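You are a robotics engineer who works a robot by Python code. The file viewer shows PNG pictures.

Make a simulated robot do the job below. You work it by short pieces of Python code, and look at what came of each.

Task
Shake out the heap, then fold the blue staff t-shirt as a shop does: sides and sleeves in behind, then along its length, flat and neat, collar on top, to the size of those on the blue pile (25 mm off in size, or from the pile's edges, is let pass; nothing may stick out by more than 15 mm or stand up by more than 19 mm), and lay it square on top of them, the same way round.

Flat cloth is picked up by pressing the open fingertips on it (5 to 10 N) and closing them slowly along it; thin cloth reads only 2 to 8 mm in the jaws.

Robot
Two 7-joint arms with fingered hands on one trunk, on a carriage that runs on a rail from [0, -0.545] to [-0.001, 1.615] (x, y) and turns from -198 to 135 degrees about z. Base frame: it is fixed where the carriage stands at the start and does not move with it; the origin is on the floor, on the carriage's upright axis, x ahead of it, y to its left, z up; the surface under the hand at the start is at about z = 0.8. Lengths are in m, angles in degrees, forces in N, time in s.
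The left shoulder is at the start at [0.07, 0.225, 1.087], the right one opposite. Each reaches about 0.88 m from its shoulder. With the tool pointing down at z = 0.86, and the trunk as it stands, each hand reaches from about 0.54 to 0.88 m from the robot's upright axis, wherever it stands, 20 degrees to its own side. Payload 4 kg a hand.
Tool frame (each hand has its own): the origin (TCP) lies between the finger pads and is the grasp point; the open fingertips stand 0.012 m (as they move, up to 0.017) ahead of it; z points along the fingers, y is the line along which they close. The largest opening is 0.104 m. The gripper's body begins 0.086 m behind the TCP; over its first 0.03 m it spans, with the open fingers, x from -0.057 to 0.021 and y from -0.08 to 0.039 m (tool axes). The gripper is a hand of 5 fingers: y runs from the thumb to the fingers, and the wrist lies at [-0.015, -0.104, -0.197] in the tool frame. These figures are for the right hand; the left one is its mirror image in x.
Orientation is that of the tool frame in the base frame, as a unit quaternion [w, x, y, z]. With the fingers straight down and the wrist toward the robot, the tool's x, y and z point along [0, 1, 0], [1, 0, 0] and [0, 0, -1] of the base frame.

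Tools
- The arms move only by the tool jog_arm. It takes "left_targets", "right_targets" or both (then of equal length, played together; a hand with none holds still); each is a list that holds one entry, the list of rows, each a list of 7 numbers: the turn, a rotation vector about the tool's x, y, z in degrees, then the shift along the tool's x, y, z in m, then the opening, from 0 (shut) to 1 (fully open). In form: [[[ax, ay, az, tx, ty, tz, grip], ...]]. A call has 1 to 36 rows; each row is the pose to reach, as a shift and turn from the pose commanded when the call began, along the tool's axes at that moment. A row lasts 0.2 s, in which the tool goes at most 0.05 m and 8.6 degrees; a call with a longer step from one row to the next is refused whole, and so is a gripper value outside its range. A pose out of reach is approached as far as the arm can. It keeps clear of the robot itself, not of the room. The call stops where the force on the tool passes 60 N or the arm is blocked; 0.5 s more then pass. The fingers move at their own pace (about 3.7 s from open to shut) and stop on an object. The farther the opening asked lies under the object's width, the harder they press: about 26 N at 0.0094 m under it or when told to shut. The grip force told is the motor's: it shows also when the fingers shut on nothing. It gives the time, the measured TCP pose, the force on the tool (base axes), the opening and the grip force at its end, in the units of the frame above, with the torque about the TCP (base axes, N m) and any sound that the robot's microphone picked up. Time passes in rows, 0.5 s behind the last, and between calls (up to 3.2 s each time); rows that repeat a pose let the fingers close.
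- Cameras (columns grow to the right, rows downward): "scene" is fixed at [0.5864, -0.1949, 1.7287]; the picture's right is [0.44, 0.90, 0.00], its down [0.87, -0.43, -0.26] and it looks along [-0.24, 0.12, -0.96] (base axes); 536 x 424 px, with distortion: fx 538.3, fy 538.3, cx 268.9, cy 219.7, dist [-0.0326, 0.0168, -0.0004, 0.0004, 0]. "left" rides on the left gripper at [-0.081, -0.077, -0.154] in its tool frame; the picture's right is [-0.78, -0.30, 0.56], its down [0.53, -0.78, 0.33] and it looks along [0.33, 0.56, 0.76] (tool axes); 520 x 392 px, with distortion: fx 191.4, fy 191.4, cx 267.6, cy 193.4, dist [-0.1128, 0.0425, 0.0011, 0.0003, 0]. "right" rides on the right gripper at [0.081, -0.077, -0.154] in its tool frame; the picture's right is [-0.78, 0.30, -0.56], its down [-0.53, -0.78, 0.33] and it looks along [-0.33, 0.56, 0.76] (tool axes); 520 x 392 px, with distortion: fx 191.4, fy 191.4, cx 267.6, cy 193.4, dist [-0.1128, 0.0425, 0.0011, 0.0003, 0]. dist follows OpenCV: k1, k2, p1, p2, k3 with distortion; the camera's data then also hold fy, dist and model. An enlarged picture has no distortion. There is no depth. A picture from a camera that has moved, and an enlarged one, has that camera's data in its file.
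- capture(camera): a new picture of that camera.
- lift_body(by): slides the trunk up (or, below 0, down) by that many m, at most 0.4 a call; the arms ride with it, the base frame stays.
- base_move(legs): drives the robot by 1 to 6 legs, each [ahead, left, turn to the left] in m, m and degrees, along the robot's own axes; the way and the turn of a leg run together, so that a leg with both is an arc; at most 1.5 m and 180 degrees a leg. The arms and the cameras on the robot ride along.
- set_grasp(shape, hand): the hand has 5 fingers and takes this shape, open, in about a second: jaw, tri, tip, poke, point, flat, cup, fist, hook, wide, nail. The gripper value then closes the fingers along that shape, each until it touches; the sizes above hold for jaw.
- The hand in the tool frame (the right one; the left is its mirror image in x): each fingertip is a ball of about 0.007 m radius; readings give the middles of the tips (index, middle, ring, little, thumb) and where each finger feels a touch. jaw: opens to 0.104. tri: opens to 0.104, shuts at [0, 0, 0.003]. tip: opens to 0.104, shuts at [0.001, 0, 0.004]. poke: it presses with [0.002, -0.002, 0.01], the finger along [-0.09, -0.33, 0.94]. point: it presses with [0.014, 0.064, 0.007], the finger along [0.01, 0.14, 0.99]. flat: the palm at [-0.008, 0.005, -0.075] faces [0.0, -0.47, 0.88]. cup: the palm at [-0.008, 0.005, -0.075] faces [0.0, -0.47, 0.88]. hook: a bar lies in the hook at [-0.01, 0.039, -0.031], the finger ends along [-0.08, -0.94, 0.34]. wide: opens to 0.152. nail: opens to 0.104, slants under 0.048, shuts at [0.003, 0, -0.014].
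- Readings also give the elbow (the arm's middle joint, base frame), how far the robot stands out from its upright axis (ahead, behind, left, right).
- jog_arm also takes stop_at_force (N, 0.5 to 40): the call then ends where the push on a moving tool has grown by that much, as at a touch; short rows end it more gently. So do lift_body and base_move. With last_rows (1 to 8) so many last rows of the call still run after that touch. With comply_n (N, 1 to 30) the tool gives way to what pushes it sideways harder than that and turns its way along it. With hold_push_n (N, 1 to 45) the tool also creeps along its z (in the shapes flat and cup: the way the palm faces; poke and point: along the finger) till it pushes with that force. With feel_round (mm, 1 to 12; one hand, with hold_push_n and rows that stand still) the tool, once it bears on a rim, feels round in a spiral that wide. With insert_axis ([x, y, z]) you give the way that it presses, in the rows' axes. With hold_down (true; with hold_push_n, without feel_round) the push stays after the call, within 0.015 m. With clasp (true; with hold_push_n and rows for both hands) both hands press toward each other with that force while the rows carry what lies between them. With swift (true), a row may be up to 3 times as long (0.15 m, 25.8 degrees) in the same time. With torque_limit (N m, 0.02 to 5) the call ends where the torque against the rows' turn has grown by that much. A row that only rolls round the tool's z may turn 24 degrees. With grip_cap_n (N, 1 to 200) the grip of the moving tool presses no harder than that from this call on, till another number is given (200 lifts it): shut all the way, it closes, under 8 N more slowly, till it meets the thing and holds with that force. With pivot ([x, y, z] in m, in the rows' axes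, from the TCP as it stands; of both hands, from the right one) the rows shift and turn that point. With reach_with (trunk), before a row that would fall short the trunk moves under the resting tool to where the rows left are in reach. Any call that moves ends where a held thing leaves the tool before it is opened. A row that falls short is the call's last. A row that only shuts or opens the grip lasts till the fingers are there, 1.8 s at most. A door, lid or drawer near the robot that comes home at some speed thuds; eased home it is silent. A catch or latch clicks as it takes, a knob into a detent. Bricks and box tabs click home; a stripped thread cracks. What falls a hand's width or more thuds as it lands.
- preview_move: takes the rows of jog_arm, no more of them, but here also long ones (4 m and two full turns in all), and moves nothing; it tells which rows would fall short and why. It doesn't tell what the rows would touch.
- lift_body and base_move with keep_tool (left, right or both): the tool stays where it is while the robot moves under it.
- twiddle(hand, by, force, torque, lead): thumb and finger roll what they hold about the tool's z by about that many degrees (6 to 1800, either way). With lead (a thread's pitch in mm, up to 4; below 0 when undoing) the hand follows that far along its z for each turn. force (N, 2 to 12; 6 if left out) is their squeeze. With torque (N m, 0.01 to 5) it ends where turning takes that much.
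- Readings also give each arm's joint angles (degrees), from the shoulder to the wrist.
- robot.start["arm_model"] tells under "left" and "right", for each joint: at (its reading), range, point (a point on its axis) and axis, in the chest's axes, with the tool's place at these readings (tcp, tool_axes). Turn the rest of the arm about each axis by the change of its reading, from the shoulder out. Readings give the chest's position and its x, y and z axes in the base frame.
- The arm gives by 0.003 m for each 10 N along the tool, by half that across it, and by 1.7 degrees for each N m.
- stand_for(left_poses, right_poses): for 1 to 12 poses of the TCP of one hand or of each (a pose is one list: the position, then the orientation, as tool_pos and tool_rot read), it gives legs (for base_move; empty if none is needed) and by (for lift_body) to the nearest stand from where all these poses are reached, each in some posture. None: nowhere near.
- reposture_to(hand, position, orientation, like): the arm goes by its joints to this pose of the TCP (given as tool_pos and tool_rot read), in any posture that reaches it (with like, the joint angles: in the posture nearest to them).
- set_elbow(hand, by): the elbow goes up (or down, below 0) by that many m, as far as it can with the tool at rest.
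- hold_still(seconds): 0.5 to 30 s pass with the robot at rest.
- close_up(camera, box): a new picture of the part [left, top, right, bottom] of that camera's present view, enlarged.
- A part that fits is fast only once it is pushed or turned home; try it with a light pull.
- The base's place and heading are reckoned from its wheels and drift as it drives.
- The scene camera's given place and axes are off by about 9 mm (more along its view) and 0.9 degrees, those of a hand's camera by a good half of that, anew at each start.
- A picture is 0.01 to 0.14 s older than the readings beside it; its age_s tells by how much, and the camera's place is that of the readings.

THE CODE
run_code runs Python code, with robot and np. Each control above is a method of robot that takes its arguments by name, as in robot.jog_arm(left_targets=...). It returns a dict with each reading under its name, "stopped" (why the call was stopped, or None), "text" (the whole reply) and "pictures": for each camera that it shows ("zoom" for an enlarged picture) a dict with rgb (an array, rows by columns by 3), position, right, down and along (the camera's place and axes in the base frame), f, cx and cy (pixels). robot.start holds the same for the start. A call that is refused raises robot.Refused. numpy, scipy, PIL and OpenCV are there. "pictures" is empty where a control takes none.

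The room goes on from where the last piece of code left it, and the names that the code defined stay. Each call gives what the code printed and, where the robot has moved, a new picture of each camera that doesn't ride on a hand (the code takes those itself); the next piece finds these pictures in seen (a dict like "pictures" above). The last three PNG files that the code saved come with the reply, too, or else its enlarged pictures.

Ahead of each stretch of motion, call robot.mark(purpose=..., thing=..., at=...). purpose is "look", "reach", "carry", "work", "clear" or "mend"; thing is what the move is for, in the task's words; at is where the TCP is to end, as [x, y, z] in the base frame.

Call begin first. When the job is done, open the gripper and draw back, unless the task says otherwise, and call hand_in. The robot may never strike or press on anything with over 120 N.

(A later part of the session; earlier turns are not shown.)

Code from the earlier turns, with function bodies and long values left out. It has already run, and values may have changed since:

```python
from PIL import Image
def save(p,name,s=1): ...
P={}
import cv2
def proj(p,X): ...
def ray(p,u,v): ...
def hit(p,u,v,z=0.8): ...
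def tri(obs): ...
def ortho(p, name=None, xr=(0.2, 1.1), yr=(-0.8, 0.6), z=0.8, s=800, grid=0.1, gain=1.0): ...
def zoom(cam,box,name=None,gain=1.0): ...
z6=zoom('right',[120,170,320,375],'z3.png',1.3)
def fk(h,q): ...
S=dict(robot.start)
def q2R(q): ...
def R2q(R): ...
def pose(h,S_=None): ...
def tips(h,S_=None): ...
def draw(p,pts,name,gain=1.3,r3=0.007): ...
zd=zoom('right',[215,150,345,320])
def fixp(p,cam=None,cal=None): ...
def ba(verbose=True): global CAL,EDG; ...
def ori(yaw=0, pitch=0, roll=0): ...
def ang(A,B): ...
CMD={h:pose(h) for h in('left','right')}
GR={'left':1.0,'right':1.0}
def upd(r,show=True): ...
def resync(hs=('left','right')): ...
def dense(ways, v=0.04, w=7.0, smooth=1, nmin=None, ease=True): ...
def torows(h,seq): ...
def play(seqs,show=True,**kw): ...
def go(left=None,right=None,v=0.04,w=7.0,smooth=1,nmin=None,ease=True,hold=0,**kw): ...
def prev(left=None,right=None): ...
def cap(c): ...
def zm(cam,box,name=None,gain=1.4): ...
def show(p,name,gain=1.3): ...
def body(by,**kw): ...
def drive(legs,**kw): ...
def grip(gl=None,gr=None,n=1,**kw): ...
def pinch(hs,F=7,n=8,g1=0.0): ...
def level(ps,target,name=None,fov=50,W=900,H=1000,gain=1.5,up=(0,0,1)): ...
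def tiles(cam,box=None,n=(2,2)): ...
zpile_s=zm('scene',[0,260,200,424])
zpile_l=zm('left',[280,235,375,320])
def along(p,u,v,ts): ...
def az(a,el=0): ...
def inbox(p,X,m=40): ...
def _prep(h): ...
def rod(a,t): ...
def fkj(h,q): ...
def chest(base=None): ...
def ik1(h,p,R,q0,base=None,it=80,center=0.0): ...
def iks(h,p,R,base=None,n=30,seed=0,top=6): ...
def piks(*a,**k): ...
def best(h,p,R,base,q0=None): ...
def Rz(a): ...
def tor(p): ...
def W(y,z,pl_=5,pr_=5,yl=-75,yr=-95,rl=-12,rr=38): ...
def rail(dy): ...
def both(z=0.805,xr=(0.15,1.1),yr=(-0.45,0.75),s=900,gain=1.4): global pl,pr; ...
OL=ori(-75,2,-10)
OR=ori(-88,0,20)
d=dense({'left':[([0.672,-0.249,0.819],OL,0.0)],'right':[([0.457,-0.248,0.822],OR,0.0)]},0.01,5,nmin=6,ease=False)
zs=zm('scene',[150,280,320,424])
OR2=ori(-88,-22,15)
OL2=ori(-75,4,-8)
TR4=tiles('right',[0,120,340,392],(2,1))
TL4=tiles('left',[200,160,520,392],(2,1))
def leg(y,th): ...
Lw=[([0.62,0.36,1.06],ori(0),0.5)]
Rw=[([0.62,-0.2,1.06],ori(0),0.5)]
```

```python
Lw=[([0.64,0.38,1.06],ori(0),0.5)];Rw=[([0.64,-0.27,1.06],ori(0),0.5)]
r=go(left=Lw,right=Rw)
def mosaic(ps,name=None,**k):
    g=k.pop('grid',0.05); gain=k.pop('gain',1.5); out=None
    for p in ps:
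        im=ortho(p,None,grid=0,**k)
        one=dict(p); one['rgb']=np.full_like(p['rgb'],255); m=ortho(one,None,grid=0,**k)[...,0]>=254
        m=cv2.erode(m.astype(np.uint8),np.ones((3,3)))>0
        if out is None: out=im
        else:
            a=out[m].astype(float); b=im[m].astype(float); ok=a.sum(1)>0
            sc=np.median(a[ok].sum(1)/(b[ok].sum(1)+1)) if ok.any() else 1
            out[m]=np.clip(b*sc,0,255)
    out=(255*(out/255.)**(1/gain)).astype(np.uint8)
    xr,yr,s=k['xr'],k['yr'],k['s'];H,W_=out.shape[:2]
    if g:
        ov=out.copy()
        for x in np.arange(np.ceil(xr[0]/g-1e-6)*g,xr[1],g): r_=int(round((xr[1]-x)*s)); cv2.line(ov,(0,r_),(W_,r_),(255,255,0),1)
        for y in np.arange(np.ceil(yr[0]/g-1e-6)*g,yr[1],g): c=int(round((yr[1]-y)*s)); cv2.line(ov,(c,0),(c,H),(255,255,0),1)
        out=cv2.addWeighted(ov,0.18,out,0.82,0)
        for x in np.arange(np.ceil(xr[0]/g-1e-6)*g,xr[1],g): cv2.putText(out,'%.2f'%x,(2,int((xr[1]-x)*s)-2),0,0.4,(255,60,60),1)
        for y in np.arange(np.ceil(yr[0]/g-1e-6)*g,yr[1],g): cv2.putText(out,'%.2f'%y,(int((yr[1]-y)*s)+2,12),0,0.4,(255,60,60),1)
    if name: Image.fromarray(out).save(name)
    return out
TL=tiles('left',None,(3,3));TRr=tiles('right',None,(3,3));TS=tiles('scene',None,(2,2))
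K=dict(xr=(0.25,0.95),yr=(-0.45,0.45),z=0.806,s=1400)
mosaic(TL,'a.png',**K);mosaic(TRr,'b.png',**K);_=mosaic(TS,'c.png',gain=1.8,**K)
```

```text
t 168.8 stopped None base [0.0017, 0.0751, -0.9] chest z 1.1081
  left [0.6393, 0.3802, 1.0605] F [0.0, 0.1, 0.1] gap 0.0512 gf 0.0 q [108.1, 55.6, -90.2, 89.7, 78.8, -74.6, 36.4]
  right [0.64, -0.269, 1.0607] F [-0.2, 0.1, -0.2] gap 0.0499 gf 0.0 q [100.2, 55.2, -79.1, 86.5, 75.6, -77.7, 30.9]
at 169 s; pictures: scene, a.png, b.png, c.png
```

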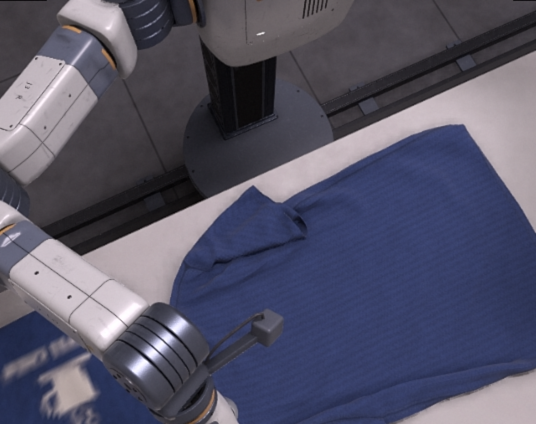

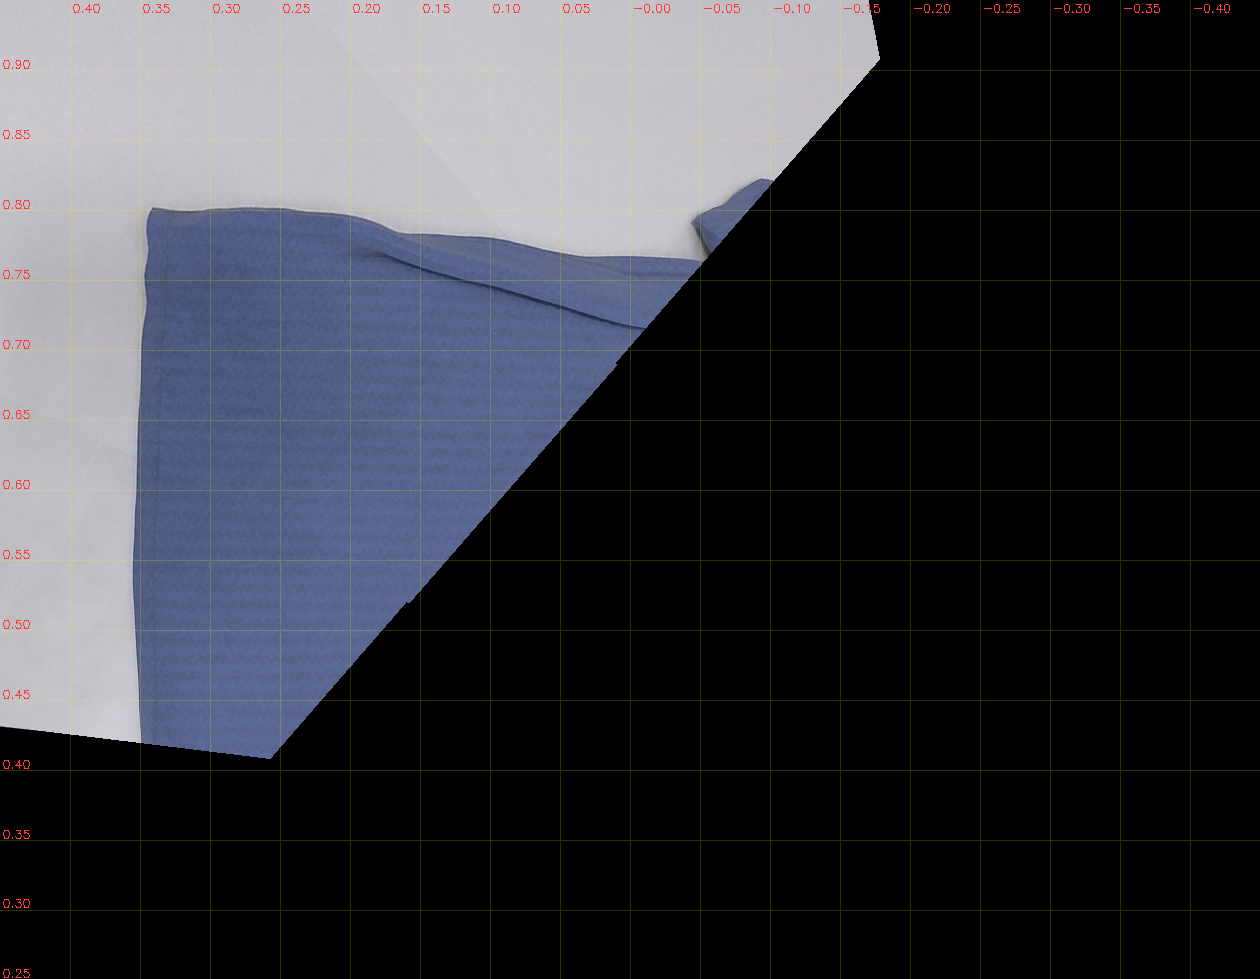

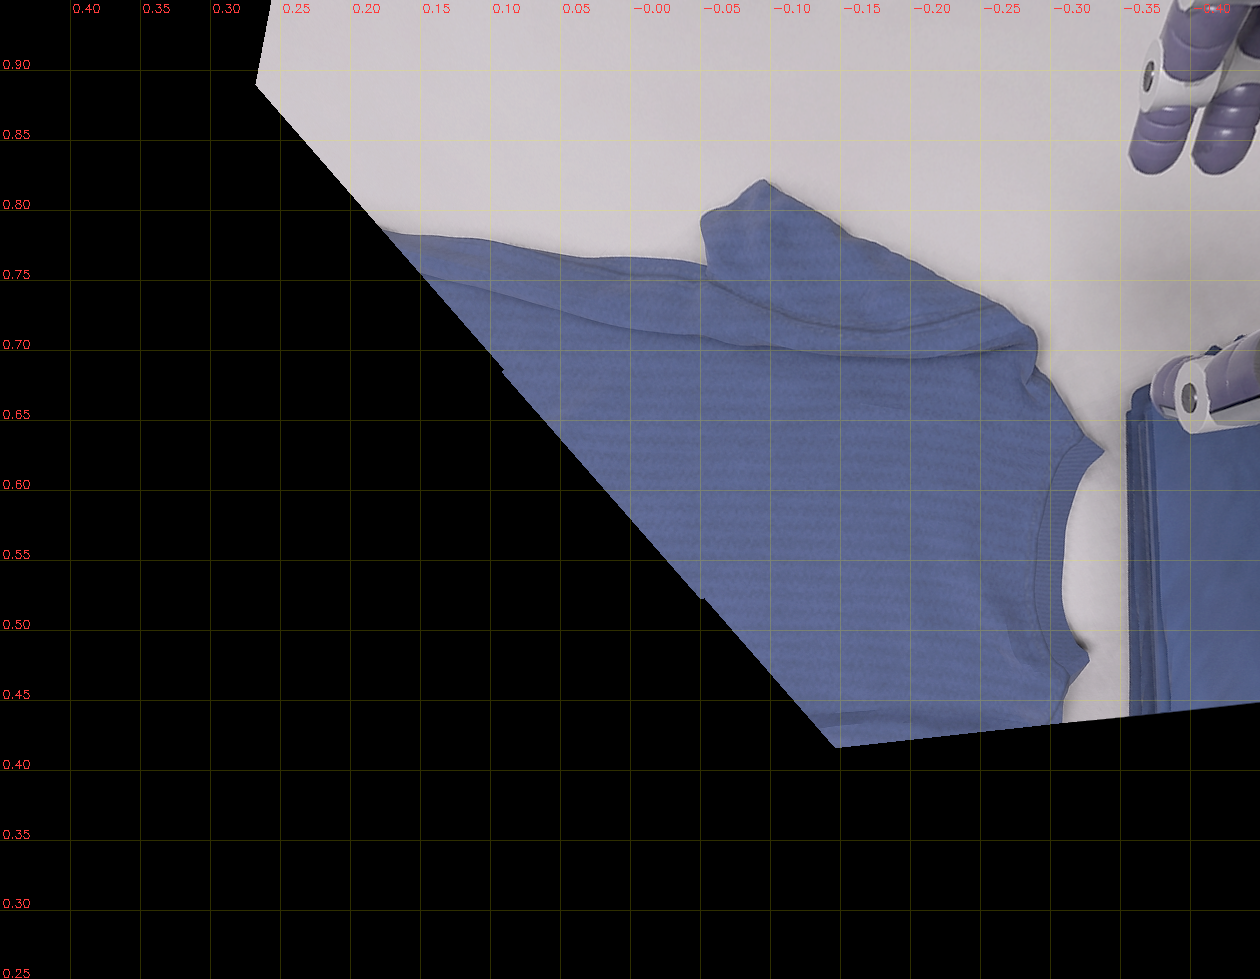

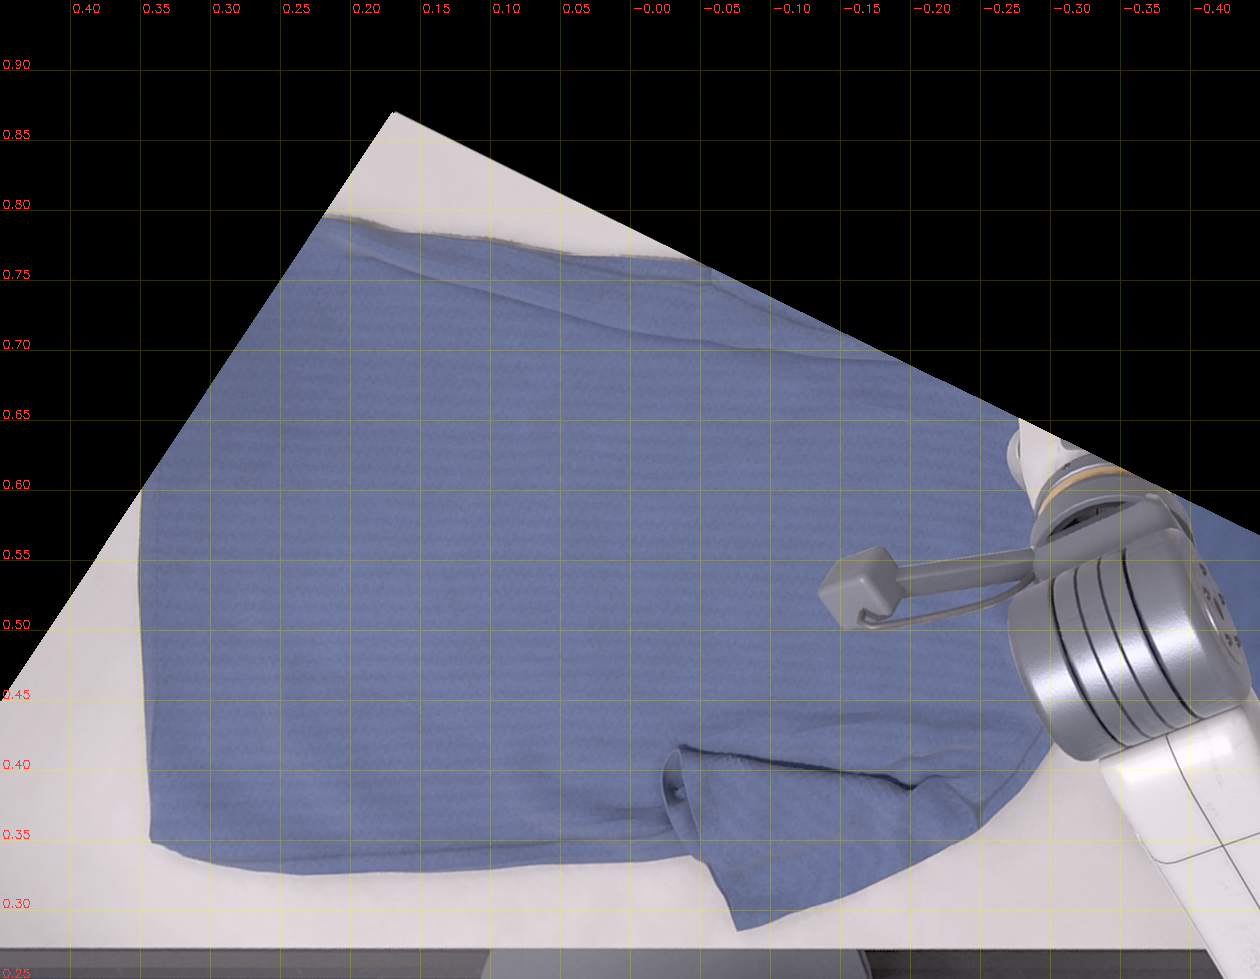

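```python
KP=dict(xr=(0.30,0.76),yr=(-0.70,-0.32),z=0.85,s=1500)
ims=[mosaic([fixp(P['right']),fixp(z6),fixp(zd)],None,grid=0.02,**KP),mosaic([zpile_l],None,grid=0.02,**KP),mosaic([zpile_s],None,grid=0.02,gain=1.8,**KP),mosaic(TRr,None,grid=0.02,**KP)]
Image.fromarray(np.hstack(ims[:2])).save('a.png');Image.fromarray(np.hstack(ims[2:])).save('b.png')
```

```text
at 169 s; pictures: a.png, b.png
```

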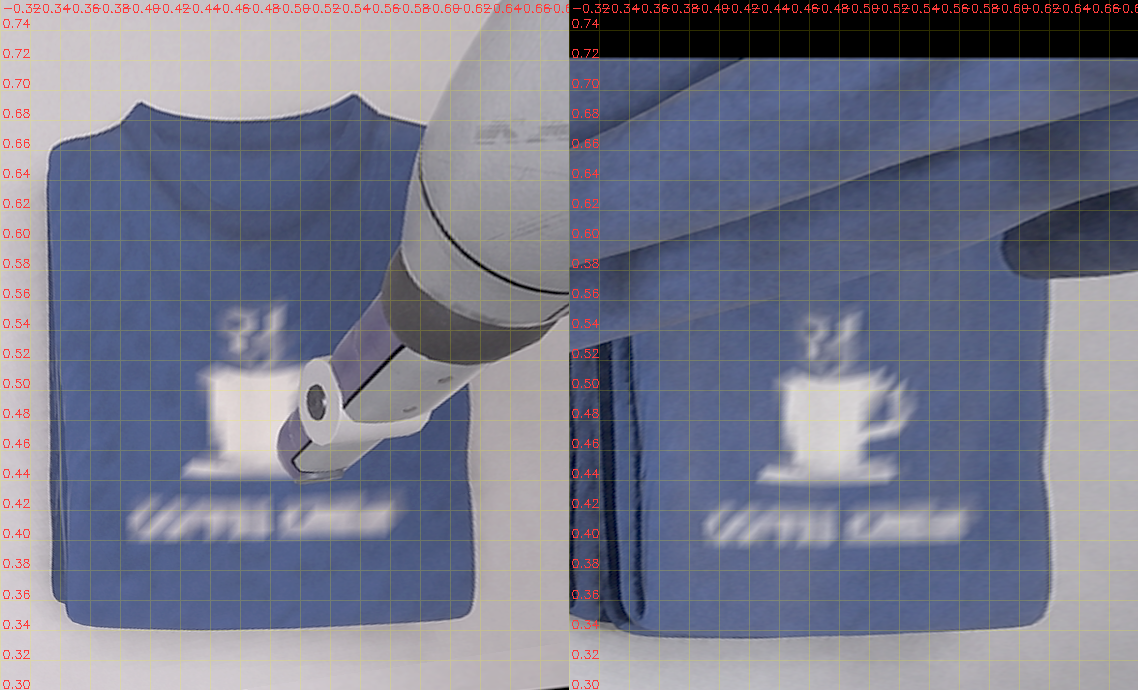

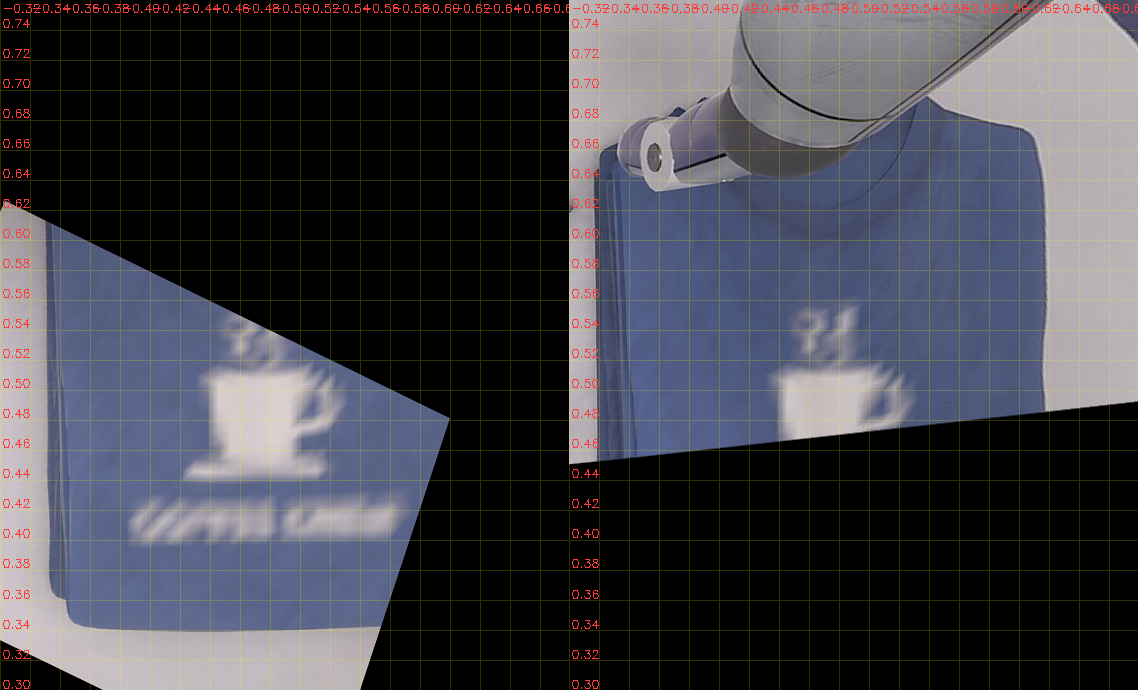

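```python
zq=zm('right',inbox(TRr[0],[0.78,-0.12,0.81],55)); mosaic([TRr[0],zq],'a.png',xr=(0.66,0.86),yr=(-0.31,0.0),z=0.808,s=3800,grid=0.02,gain=1.7)
zq=zm('left',inbox(TL[0],[0.78,-0.03,0.81],35)); _=level([TL[0],zq],[0.78,-0.05,0.81],'b.png',fov=14,W=1000,H=700,gain=1.7)
zq=zm('scene',[175,175,325,290]); _=mosaic([zq],'c.png',xr=(0.27,0.47),yr=(-0.31,0.02),z=0.808,s=3600,grid=0.02,gain=2.0)
```

```text
at 169 s; pictures: a.png, b.png, c.png
```

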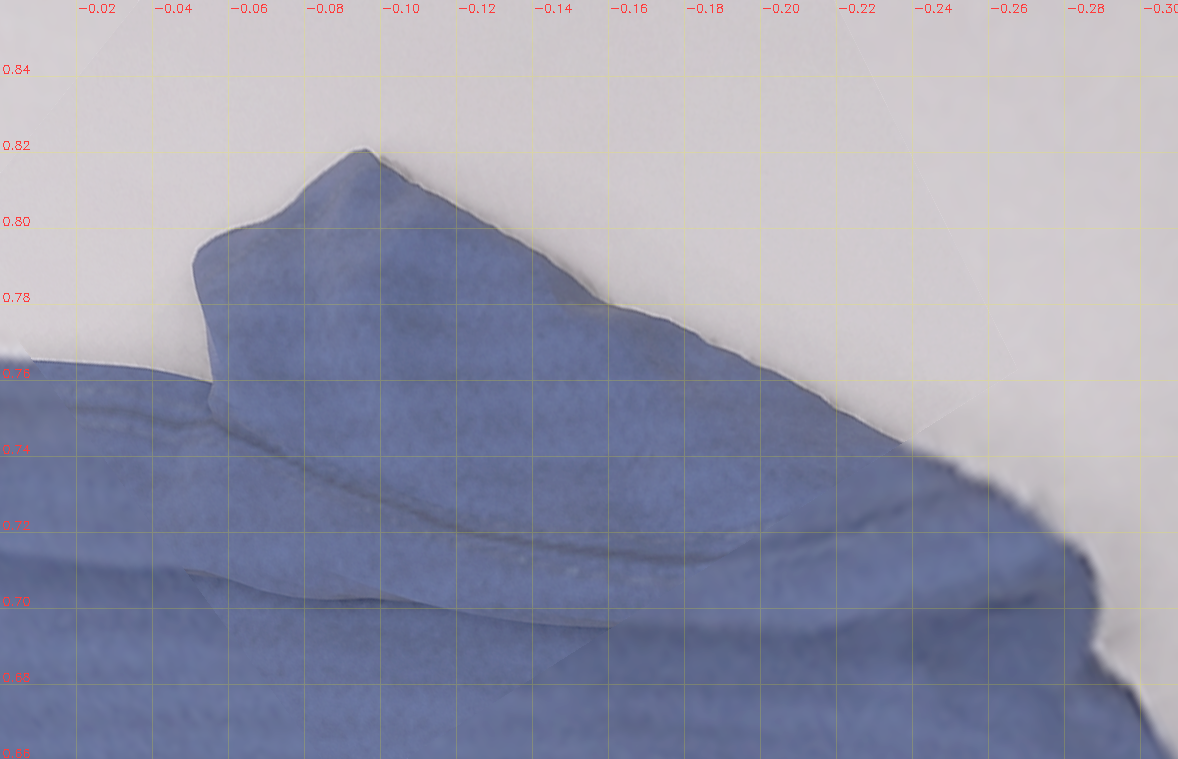

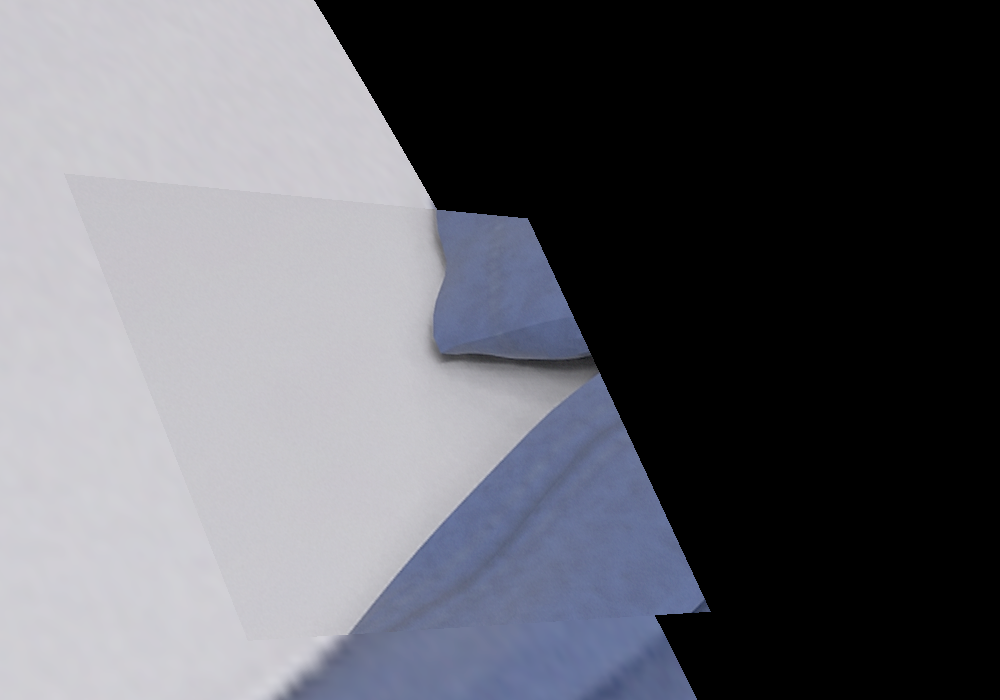

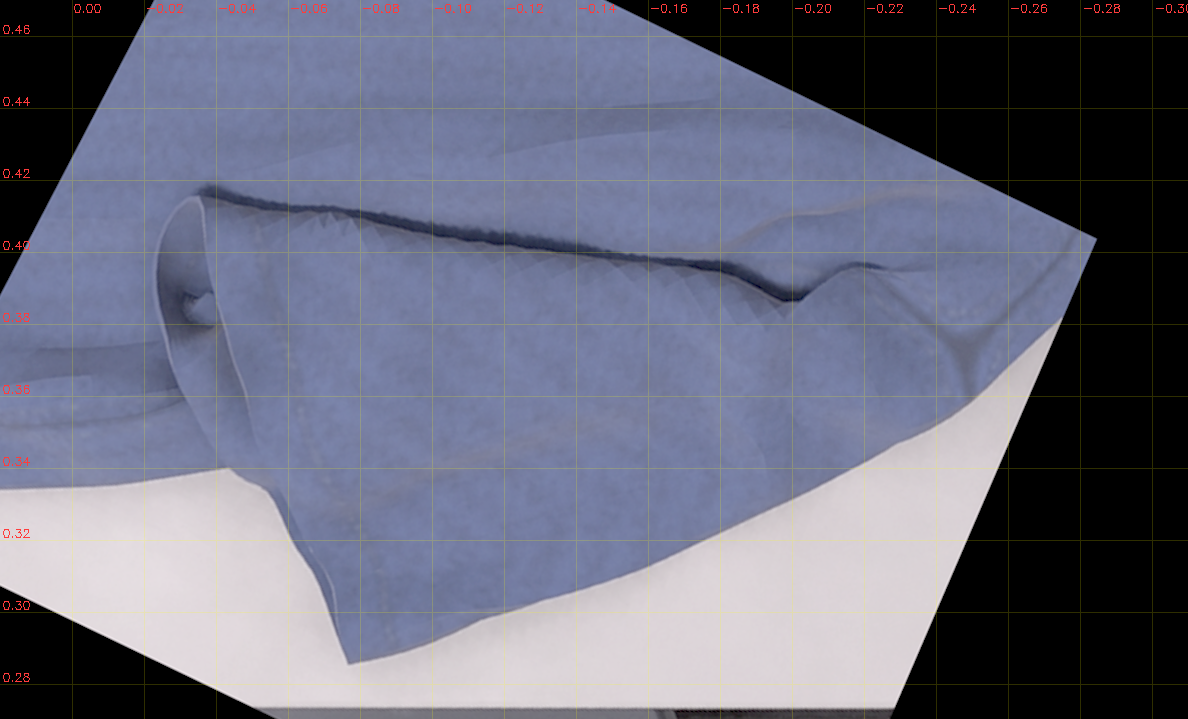

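```python
gL=np.array([0.783,0.318,0.826]); gR=np.array([0.797,-0.088,0.828]); RLg=ori(0); RRg=ori(10)
Lw=[(gL+[-0.015,0.005,0.07],RLg,0.35),(gL,RLg,0.33)];Rw=[(gR+[-0.015,-0.015,0.07],RRg,0.35),(gR,RRg,0.33)]
prev(left=Lw,right=Rw)
robot.mark(purpose='reach',thing='blue staff t-shirt (far sleeve and hem corner)',at=list(gR))
r=go(left=Lw,right=Rw,v=0.035)
def near(h,name,X=None,fov=45,gain=1.6,m=65):
    p=cap(h); X=np.array(X if X is not None else CMD[h][0]); zq=zm(h,inbox(p,X,m)); return level([p,zq],X,name,fov=fov,W=1000,H=750,gain=gain)
nl=near('left','a.png');nr=near('right','b.png')
print(tips('left').round(3),tips('right').round(3))
```

```text
every row is in reach
left fingertips at the last pose, as now bent (base frame): [[0.815, 0.313, 0.823], [0.816, 0.33, 0.823], [0.816, 0.346, 0.827], [0.818, 0.362, 0.839], [0.749, 0.319, 0.824]]
right fingertips at the last pose, as now bent (base frame): [[0.827, -0.076, 0.825], [0.83, -0.093, 0.825], [0.834, -0.109, 0.829], [0.839, -0.124, 0.841], [0.764, -0.094, 0.826]]
t 172.2 stopped None base [0.0017, 0.0751, -0.9] chest z 1.1073
  left [0.7832, 0.3192, 0.8268] F [-0.1, -0.1, 0.0] gap 0.0359 gf 0.2 q [84.5, 28.9, -95.6, 50.9, 73.0, -47.4, 31.4]
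  right [0.7961, -0.0869, 0.8286] F [0.1, 0.3, 0.3] gap 0.0354 gf 0.0 q [80.8, 14.8, -84.2, 38.8, 71.2, -49.6, 17.6]
[[0.807 0.312 0.822]
 [0.807 0.33  0.822]
 [0.808 0.346 0.827]
 [0.809 0.362 0.838]
 [0.758 0.319 0.824]] [[ 0.819 -0.077  0.824]
 [ 0.822 -0.094  0.824]
 [ 0.825 -0.11   0.828]
 [ 0.83  -0.124  0.84 ]
 [ 0.772 -0.091  0.826]]
at 172 s; pictures: scene, a.png, b.png
```

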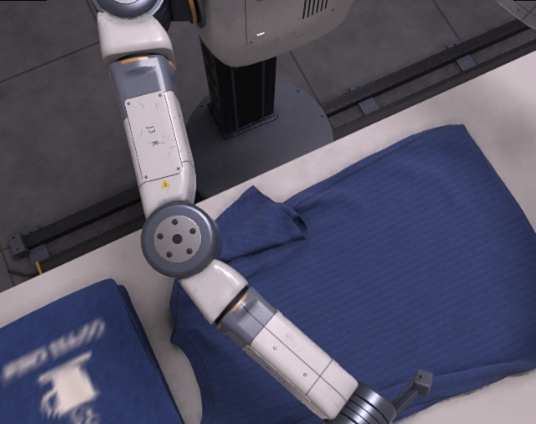

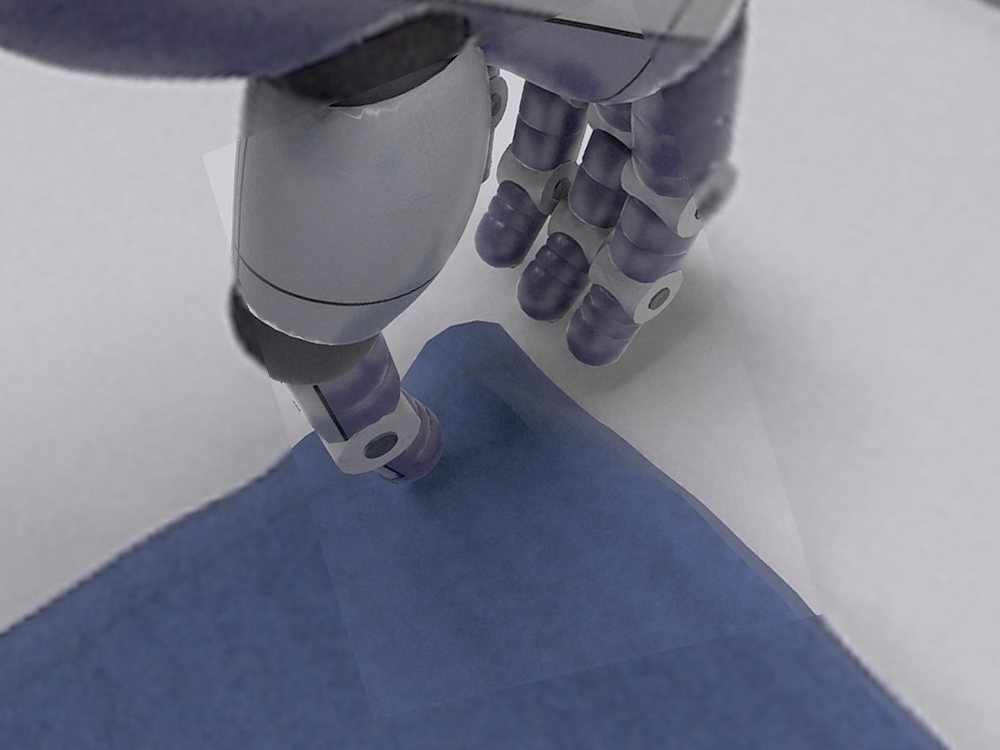

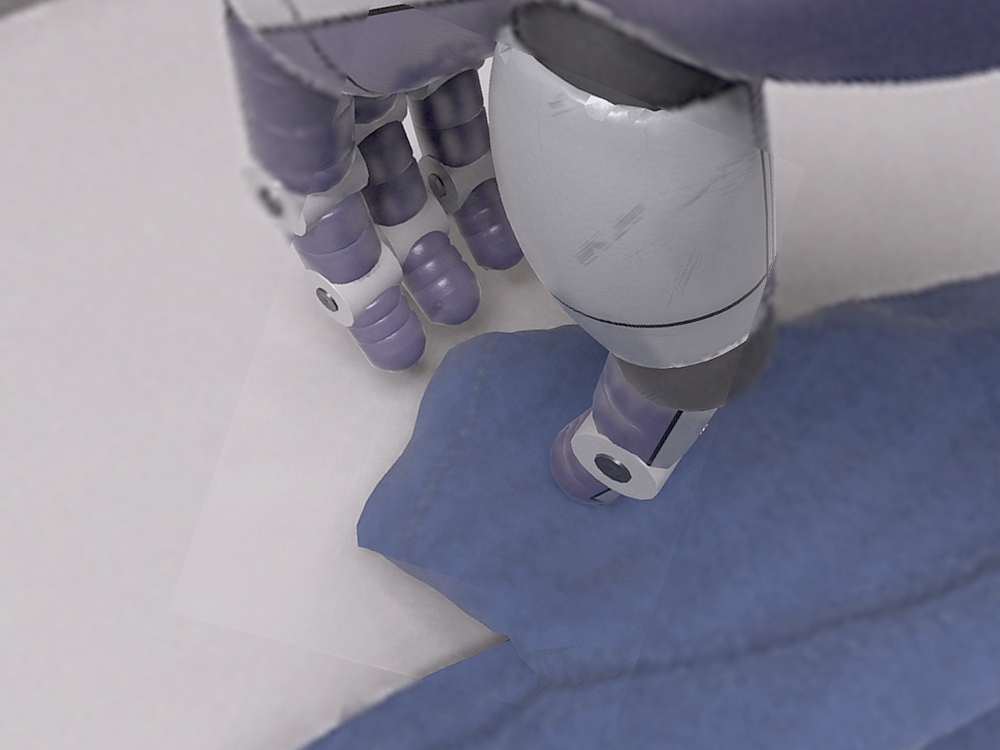

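```python
print(hit(nl,490,322,0.808),hit(nl,585,415,0.808),hit(nr,470,337,0.812),hit(nr,358,545,0.81))
def pinch2(shift,F=7,npre=5,n=8):
    seq={}
    for h,s in shift.items():
        p,R=CMD[h]; g=GR[h]; s=np.array(s,float)
        seq[h]=[(p,R,g)]*npre+[(p+s*(i+1)/n,R,g*(1-(i+1)/n)) for i in range(n)]+[(p+s,R,0)]*3
    r=play(seq,hold_push_n=F)
    for h in shift: print(h,S[h+'_fingertips'])
    return r
robot.mark(purpose='reach',thing='blue staff t-shirt (far sleeve and hem corner)',at=[0.795,-0.088,0.815])
r=pinch2({'left':[-0.012,0,0],'right':[-0.003,0,0]})
nl=near('left','a.png');nr=near('right','b.png')
```

```text
[0.80033318 0.34127885 0.808     ] [0.79862634 0.30640596 0.808     ] [ 0.81871686 -0.09556801  0.812     ] [ 0.79082329 -0.04818521  0.81      ]
t 176.0 stopped None base [0.0017, 0.0751, -0.8] chest z 1.1073
  left [0.7708, 0.3198, 0.8119] F [0.9, 0.8, 7.3] gap 0.006 gf 25.9 q [83.0, 31.0, -95.9, 55.1, 69.7, -46.0, 35.3]
  right [0.7931, -0.0853, 0.8121] F [0.0, 0.9, 7.1] gap 0.0036 gf 26.1 q [79.0, 14.7, -84.0, 38.8, 70.0, -47.7, 18.1]
left [[-0.008, 0.0118, 0.0037], [0.011, 0.01, 0.0045], [0.0273, 0.0049, 0.0003], [0.0428, 0.007, -0.0127], [-0.0031, -0.0022, 0.0001]]
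right [[0.0036, 0.0115, 0.0036], [-0.0117, 0.0079, 0.0032], [-0.0282, 0.0037, -0.0003], [-0.0424, 0.0059, -0.0125], [0.0012, 0.0002, -0.0012]]
at 176 s; pictures: scene, a.png, b.png
```

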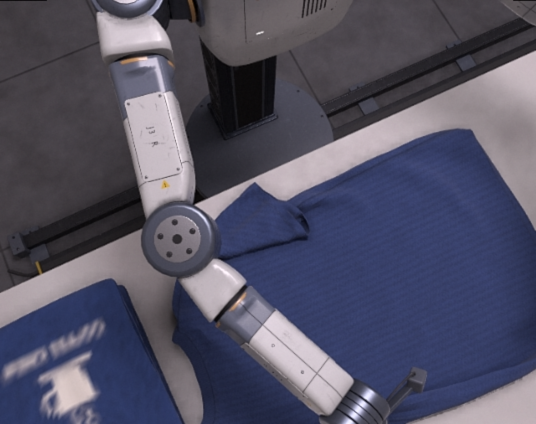

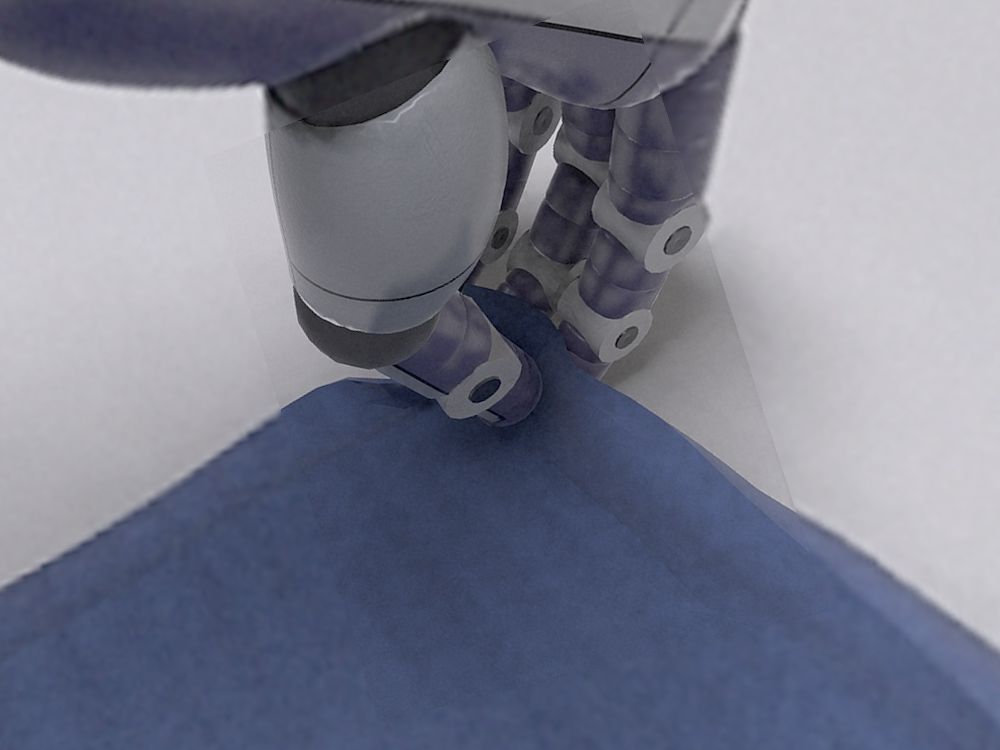

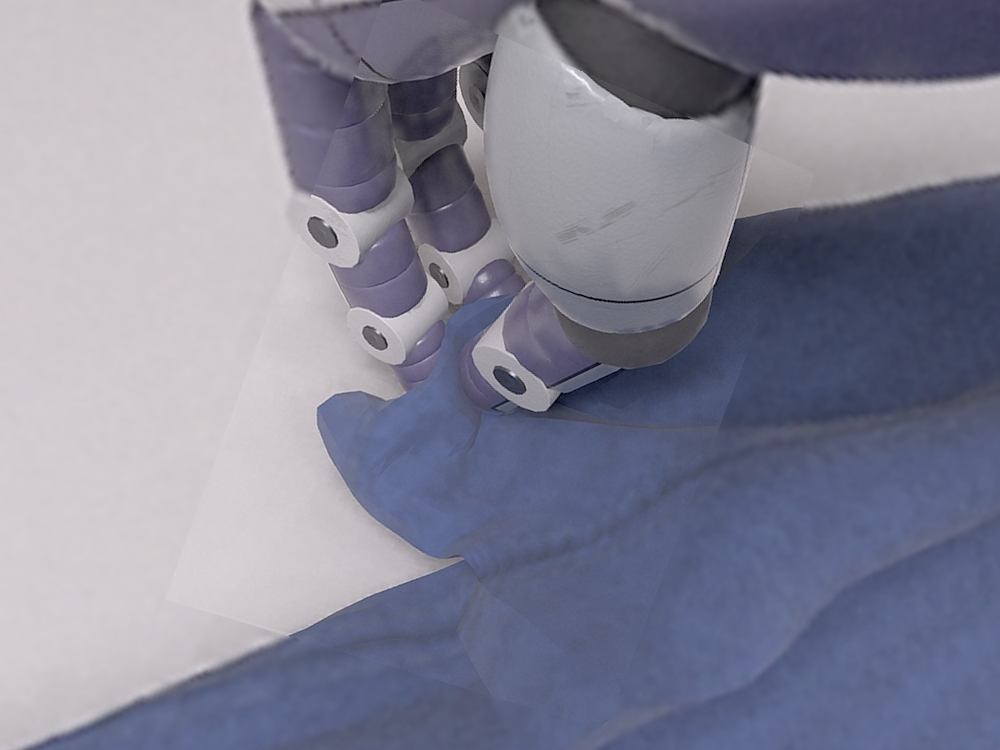

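```python
robot.mark(purpose='work',thing='blue staff t-shirt (fold the far side and sleeve in)',at=[0.575,-0.09,0.832])
Lw=[([0.768,0.32,0.835],ori(0,3),0),([0.745,0.321,0.86],ori(0,10),0),([0.715,0.321,0.868],ori(0,17),0)]
Rw=[([0.795,-0.087,0.855],ori(8,3),0),([0.765,-0.09,0.91],ori(5,10),0),([0.705,-0.092,0.93],ori(3,17),0)]
r=go(left=Lw,right=Rw,v=0.02)
TL=tiles('left',[180,100,520,392],(2,2));TRr=tiles('right',[0,100,340,392],(2,2))
level(TL,[0.71,0.2,0.83],'a.png',fov=70,W=1200,H=800,gain=1.6);level(TRr,[0.71,-0.05,0.85],'b.png',fov=75,W=1200,H=800,gain=1.6)
TS=tiles('scene',None,(2,2));_=mosaic(TS,'c.png',gain=1.8,**K)
```

```text
t 179.0 stopped None base [0.0017, 0.075, -0.9] chest z 1.1078
  left [0.7156, 0.3197, 0.8623] F [0.3, -0.1, -0.4] gap 0.0 gf 26.1 q [84.2, 48.4, -96.2, 89.8, 37.3, -46.5, 66.9]
  right [0.7063, -0.0935, 0.9245] F [0.1, 0.2, -0.1] gap 0.0 gf 26.1 q [84.6, 39.1, -86.3, 92.3, 40.4, -58.6, 62.4]
at 179 s; pictures: scene, a.png, b.png, c.png
```

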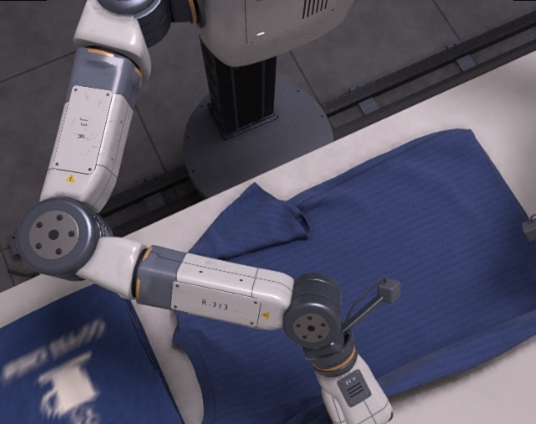

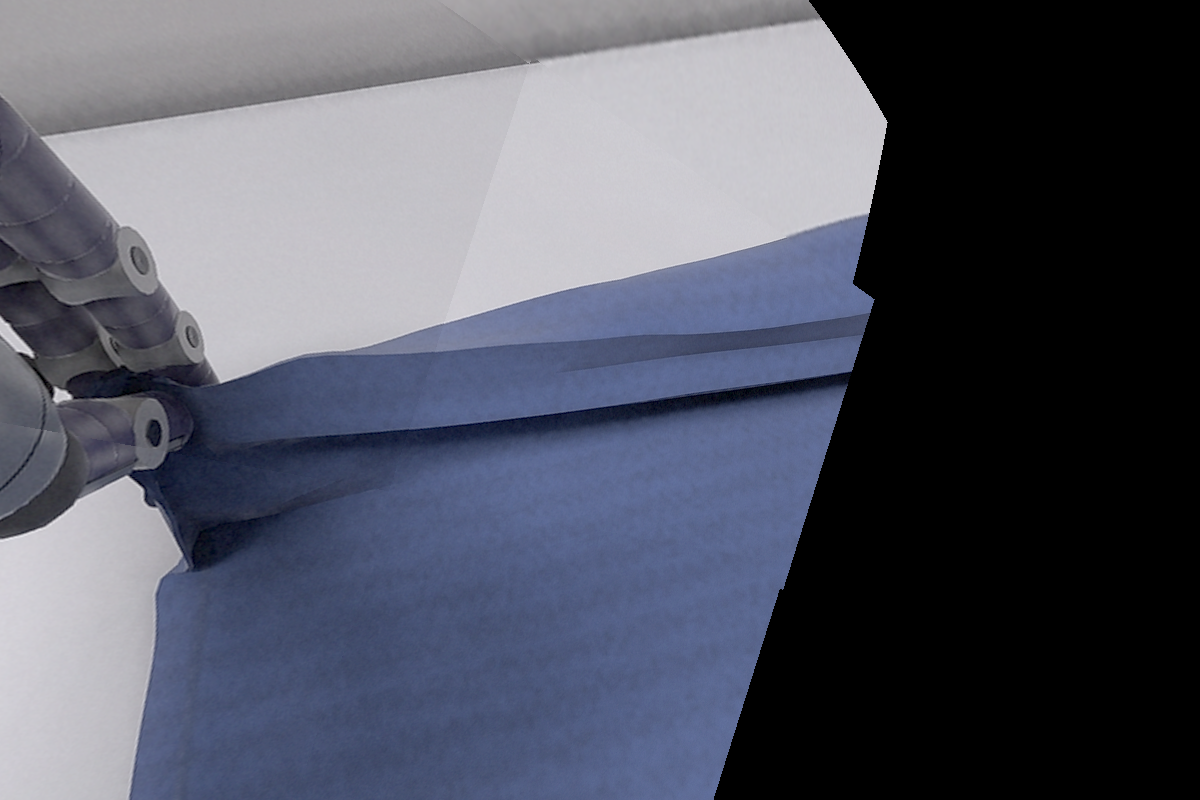

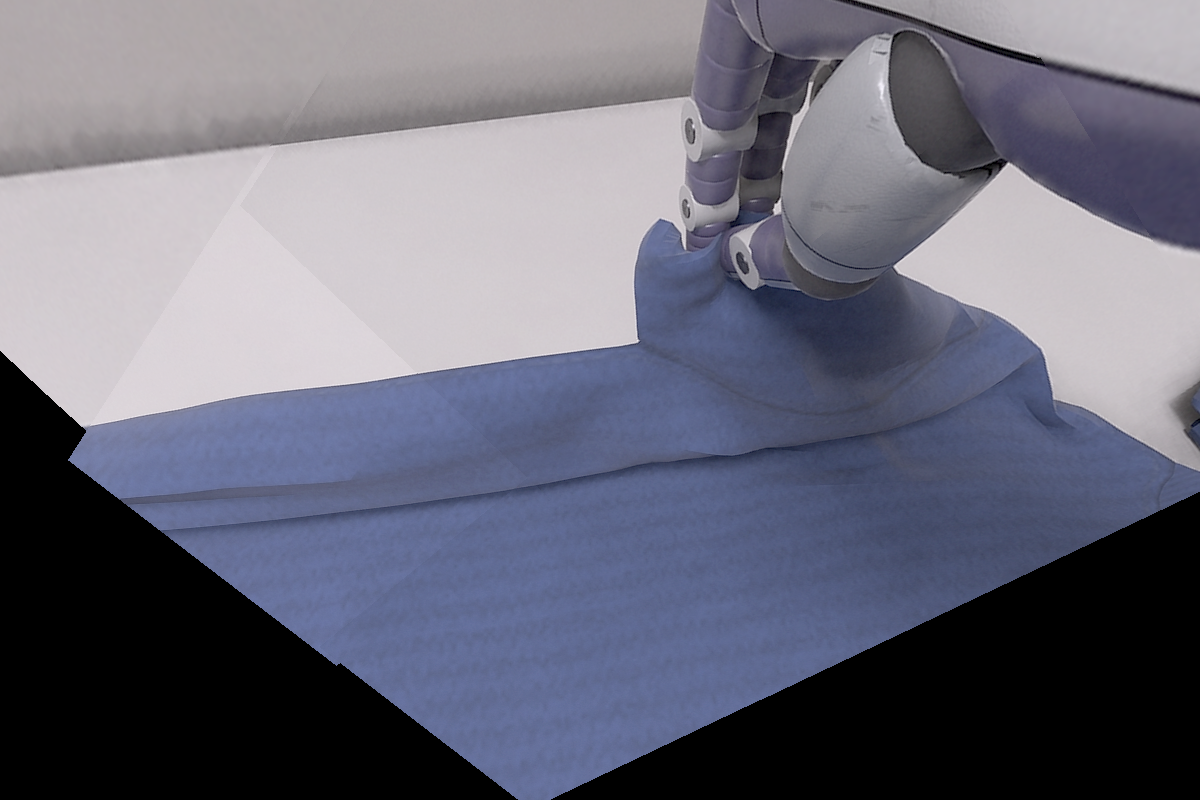

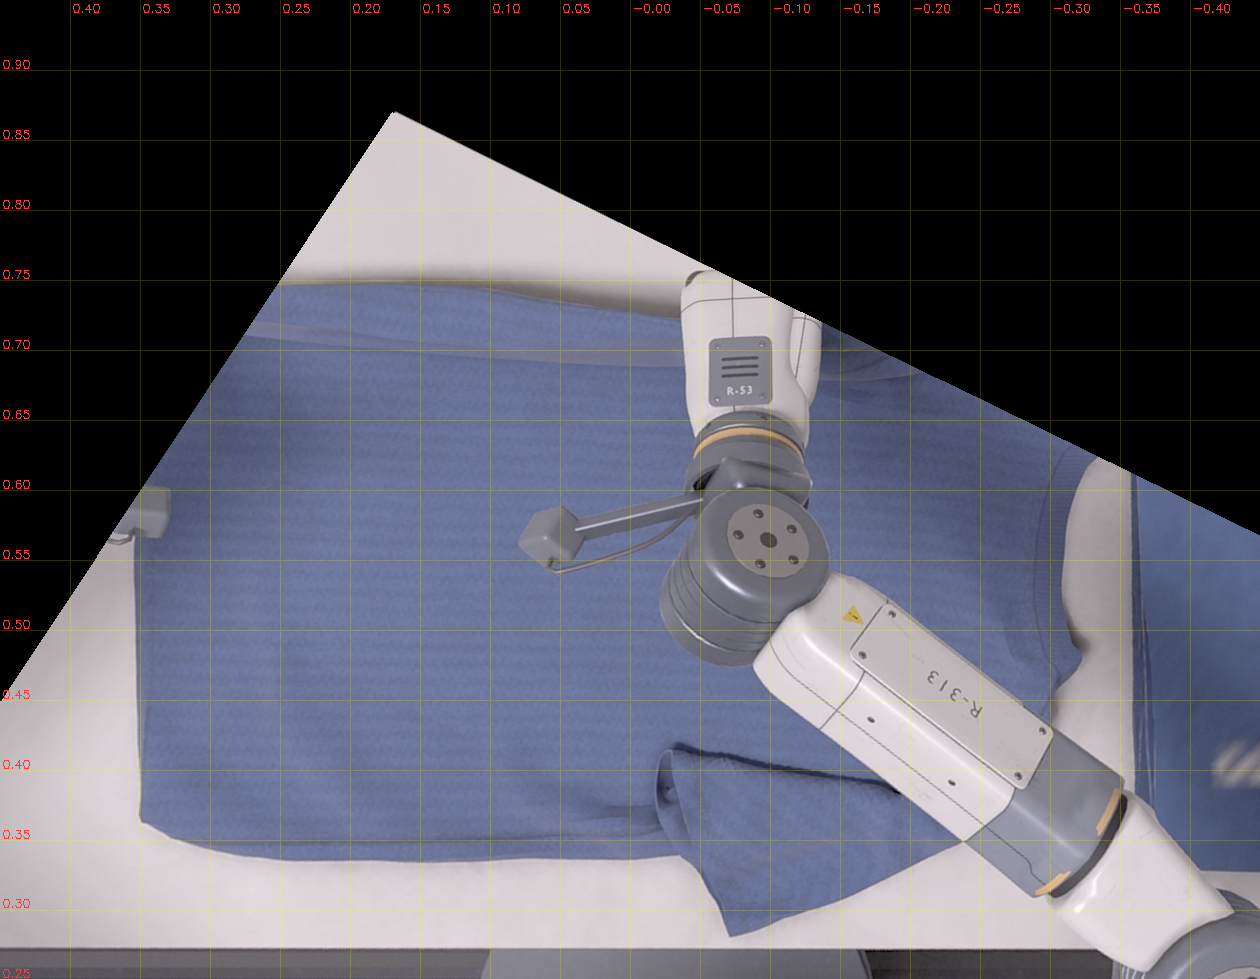

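```python
resync()
r=go(left=[([0.712,0.326,0.89],ori(0,20),0)],right=[([0.70,-0.098,0.97],ori(3,20),0)],v=0.015)
TL=tiles('left',[180,100,520,392],(2,2));TRr=tiles('right',[0,100,340,392],(2,2))
level(TL,[0.71,0.2,0.83],'a.png',fov=70,W=1200,H=800,gain=1.6);level(TRr,[0.71,-0.05,0.85],'b.png',fov=75,W=1200,H=800,gain=1.6)
TS=tiles('scene',None,(2,2));_=mosaic(TS,'c.png',gain=1.8,**K)
```

```text
t 181.0 stopped None base [0.0017, 0.075, -0.9] chest z 1.1078
  left [0.7117, 0.3258, 0.8908] F [0.1, -0.2, -0.4] gap 0.0 gf 25.9 q [85.1, 51.2, -94.5, 93.7, 34.6, -47.5, 67.9]
  right [0.6996, -0.098, 0.9703] F [-0.3, 0.2, -0.5] gap 0.0 gf 25.9 q [87.0, 41.5, -83.8, 96.4, 40.4, -60.9, 62.1]
at 182 s; pictures: scene, a.png, b.png, c.png
```

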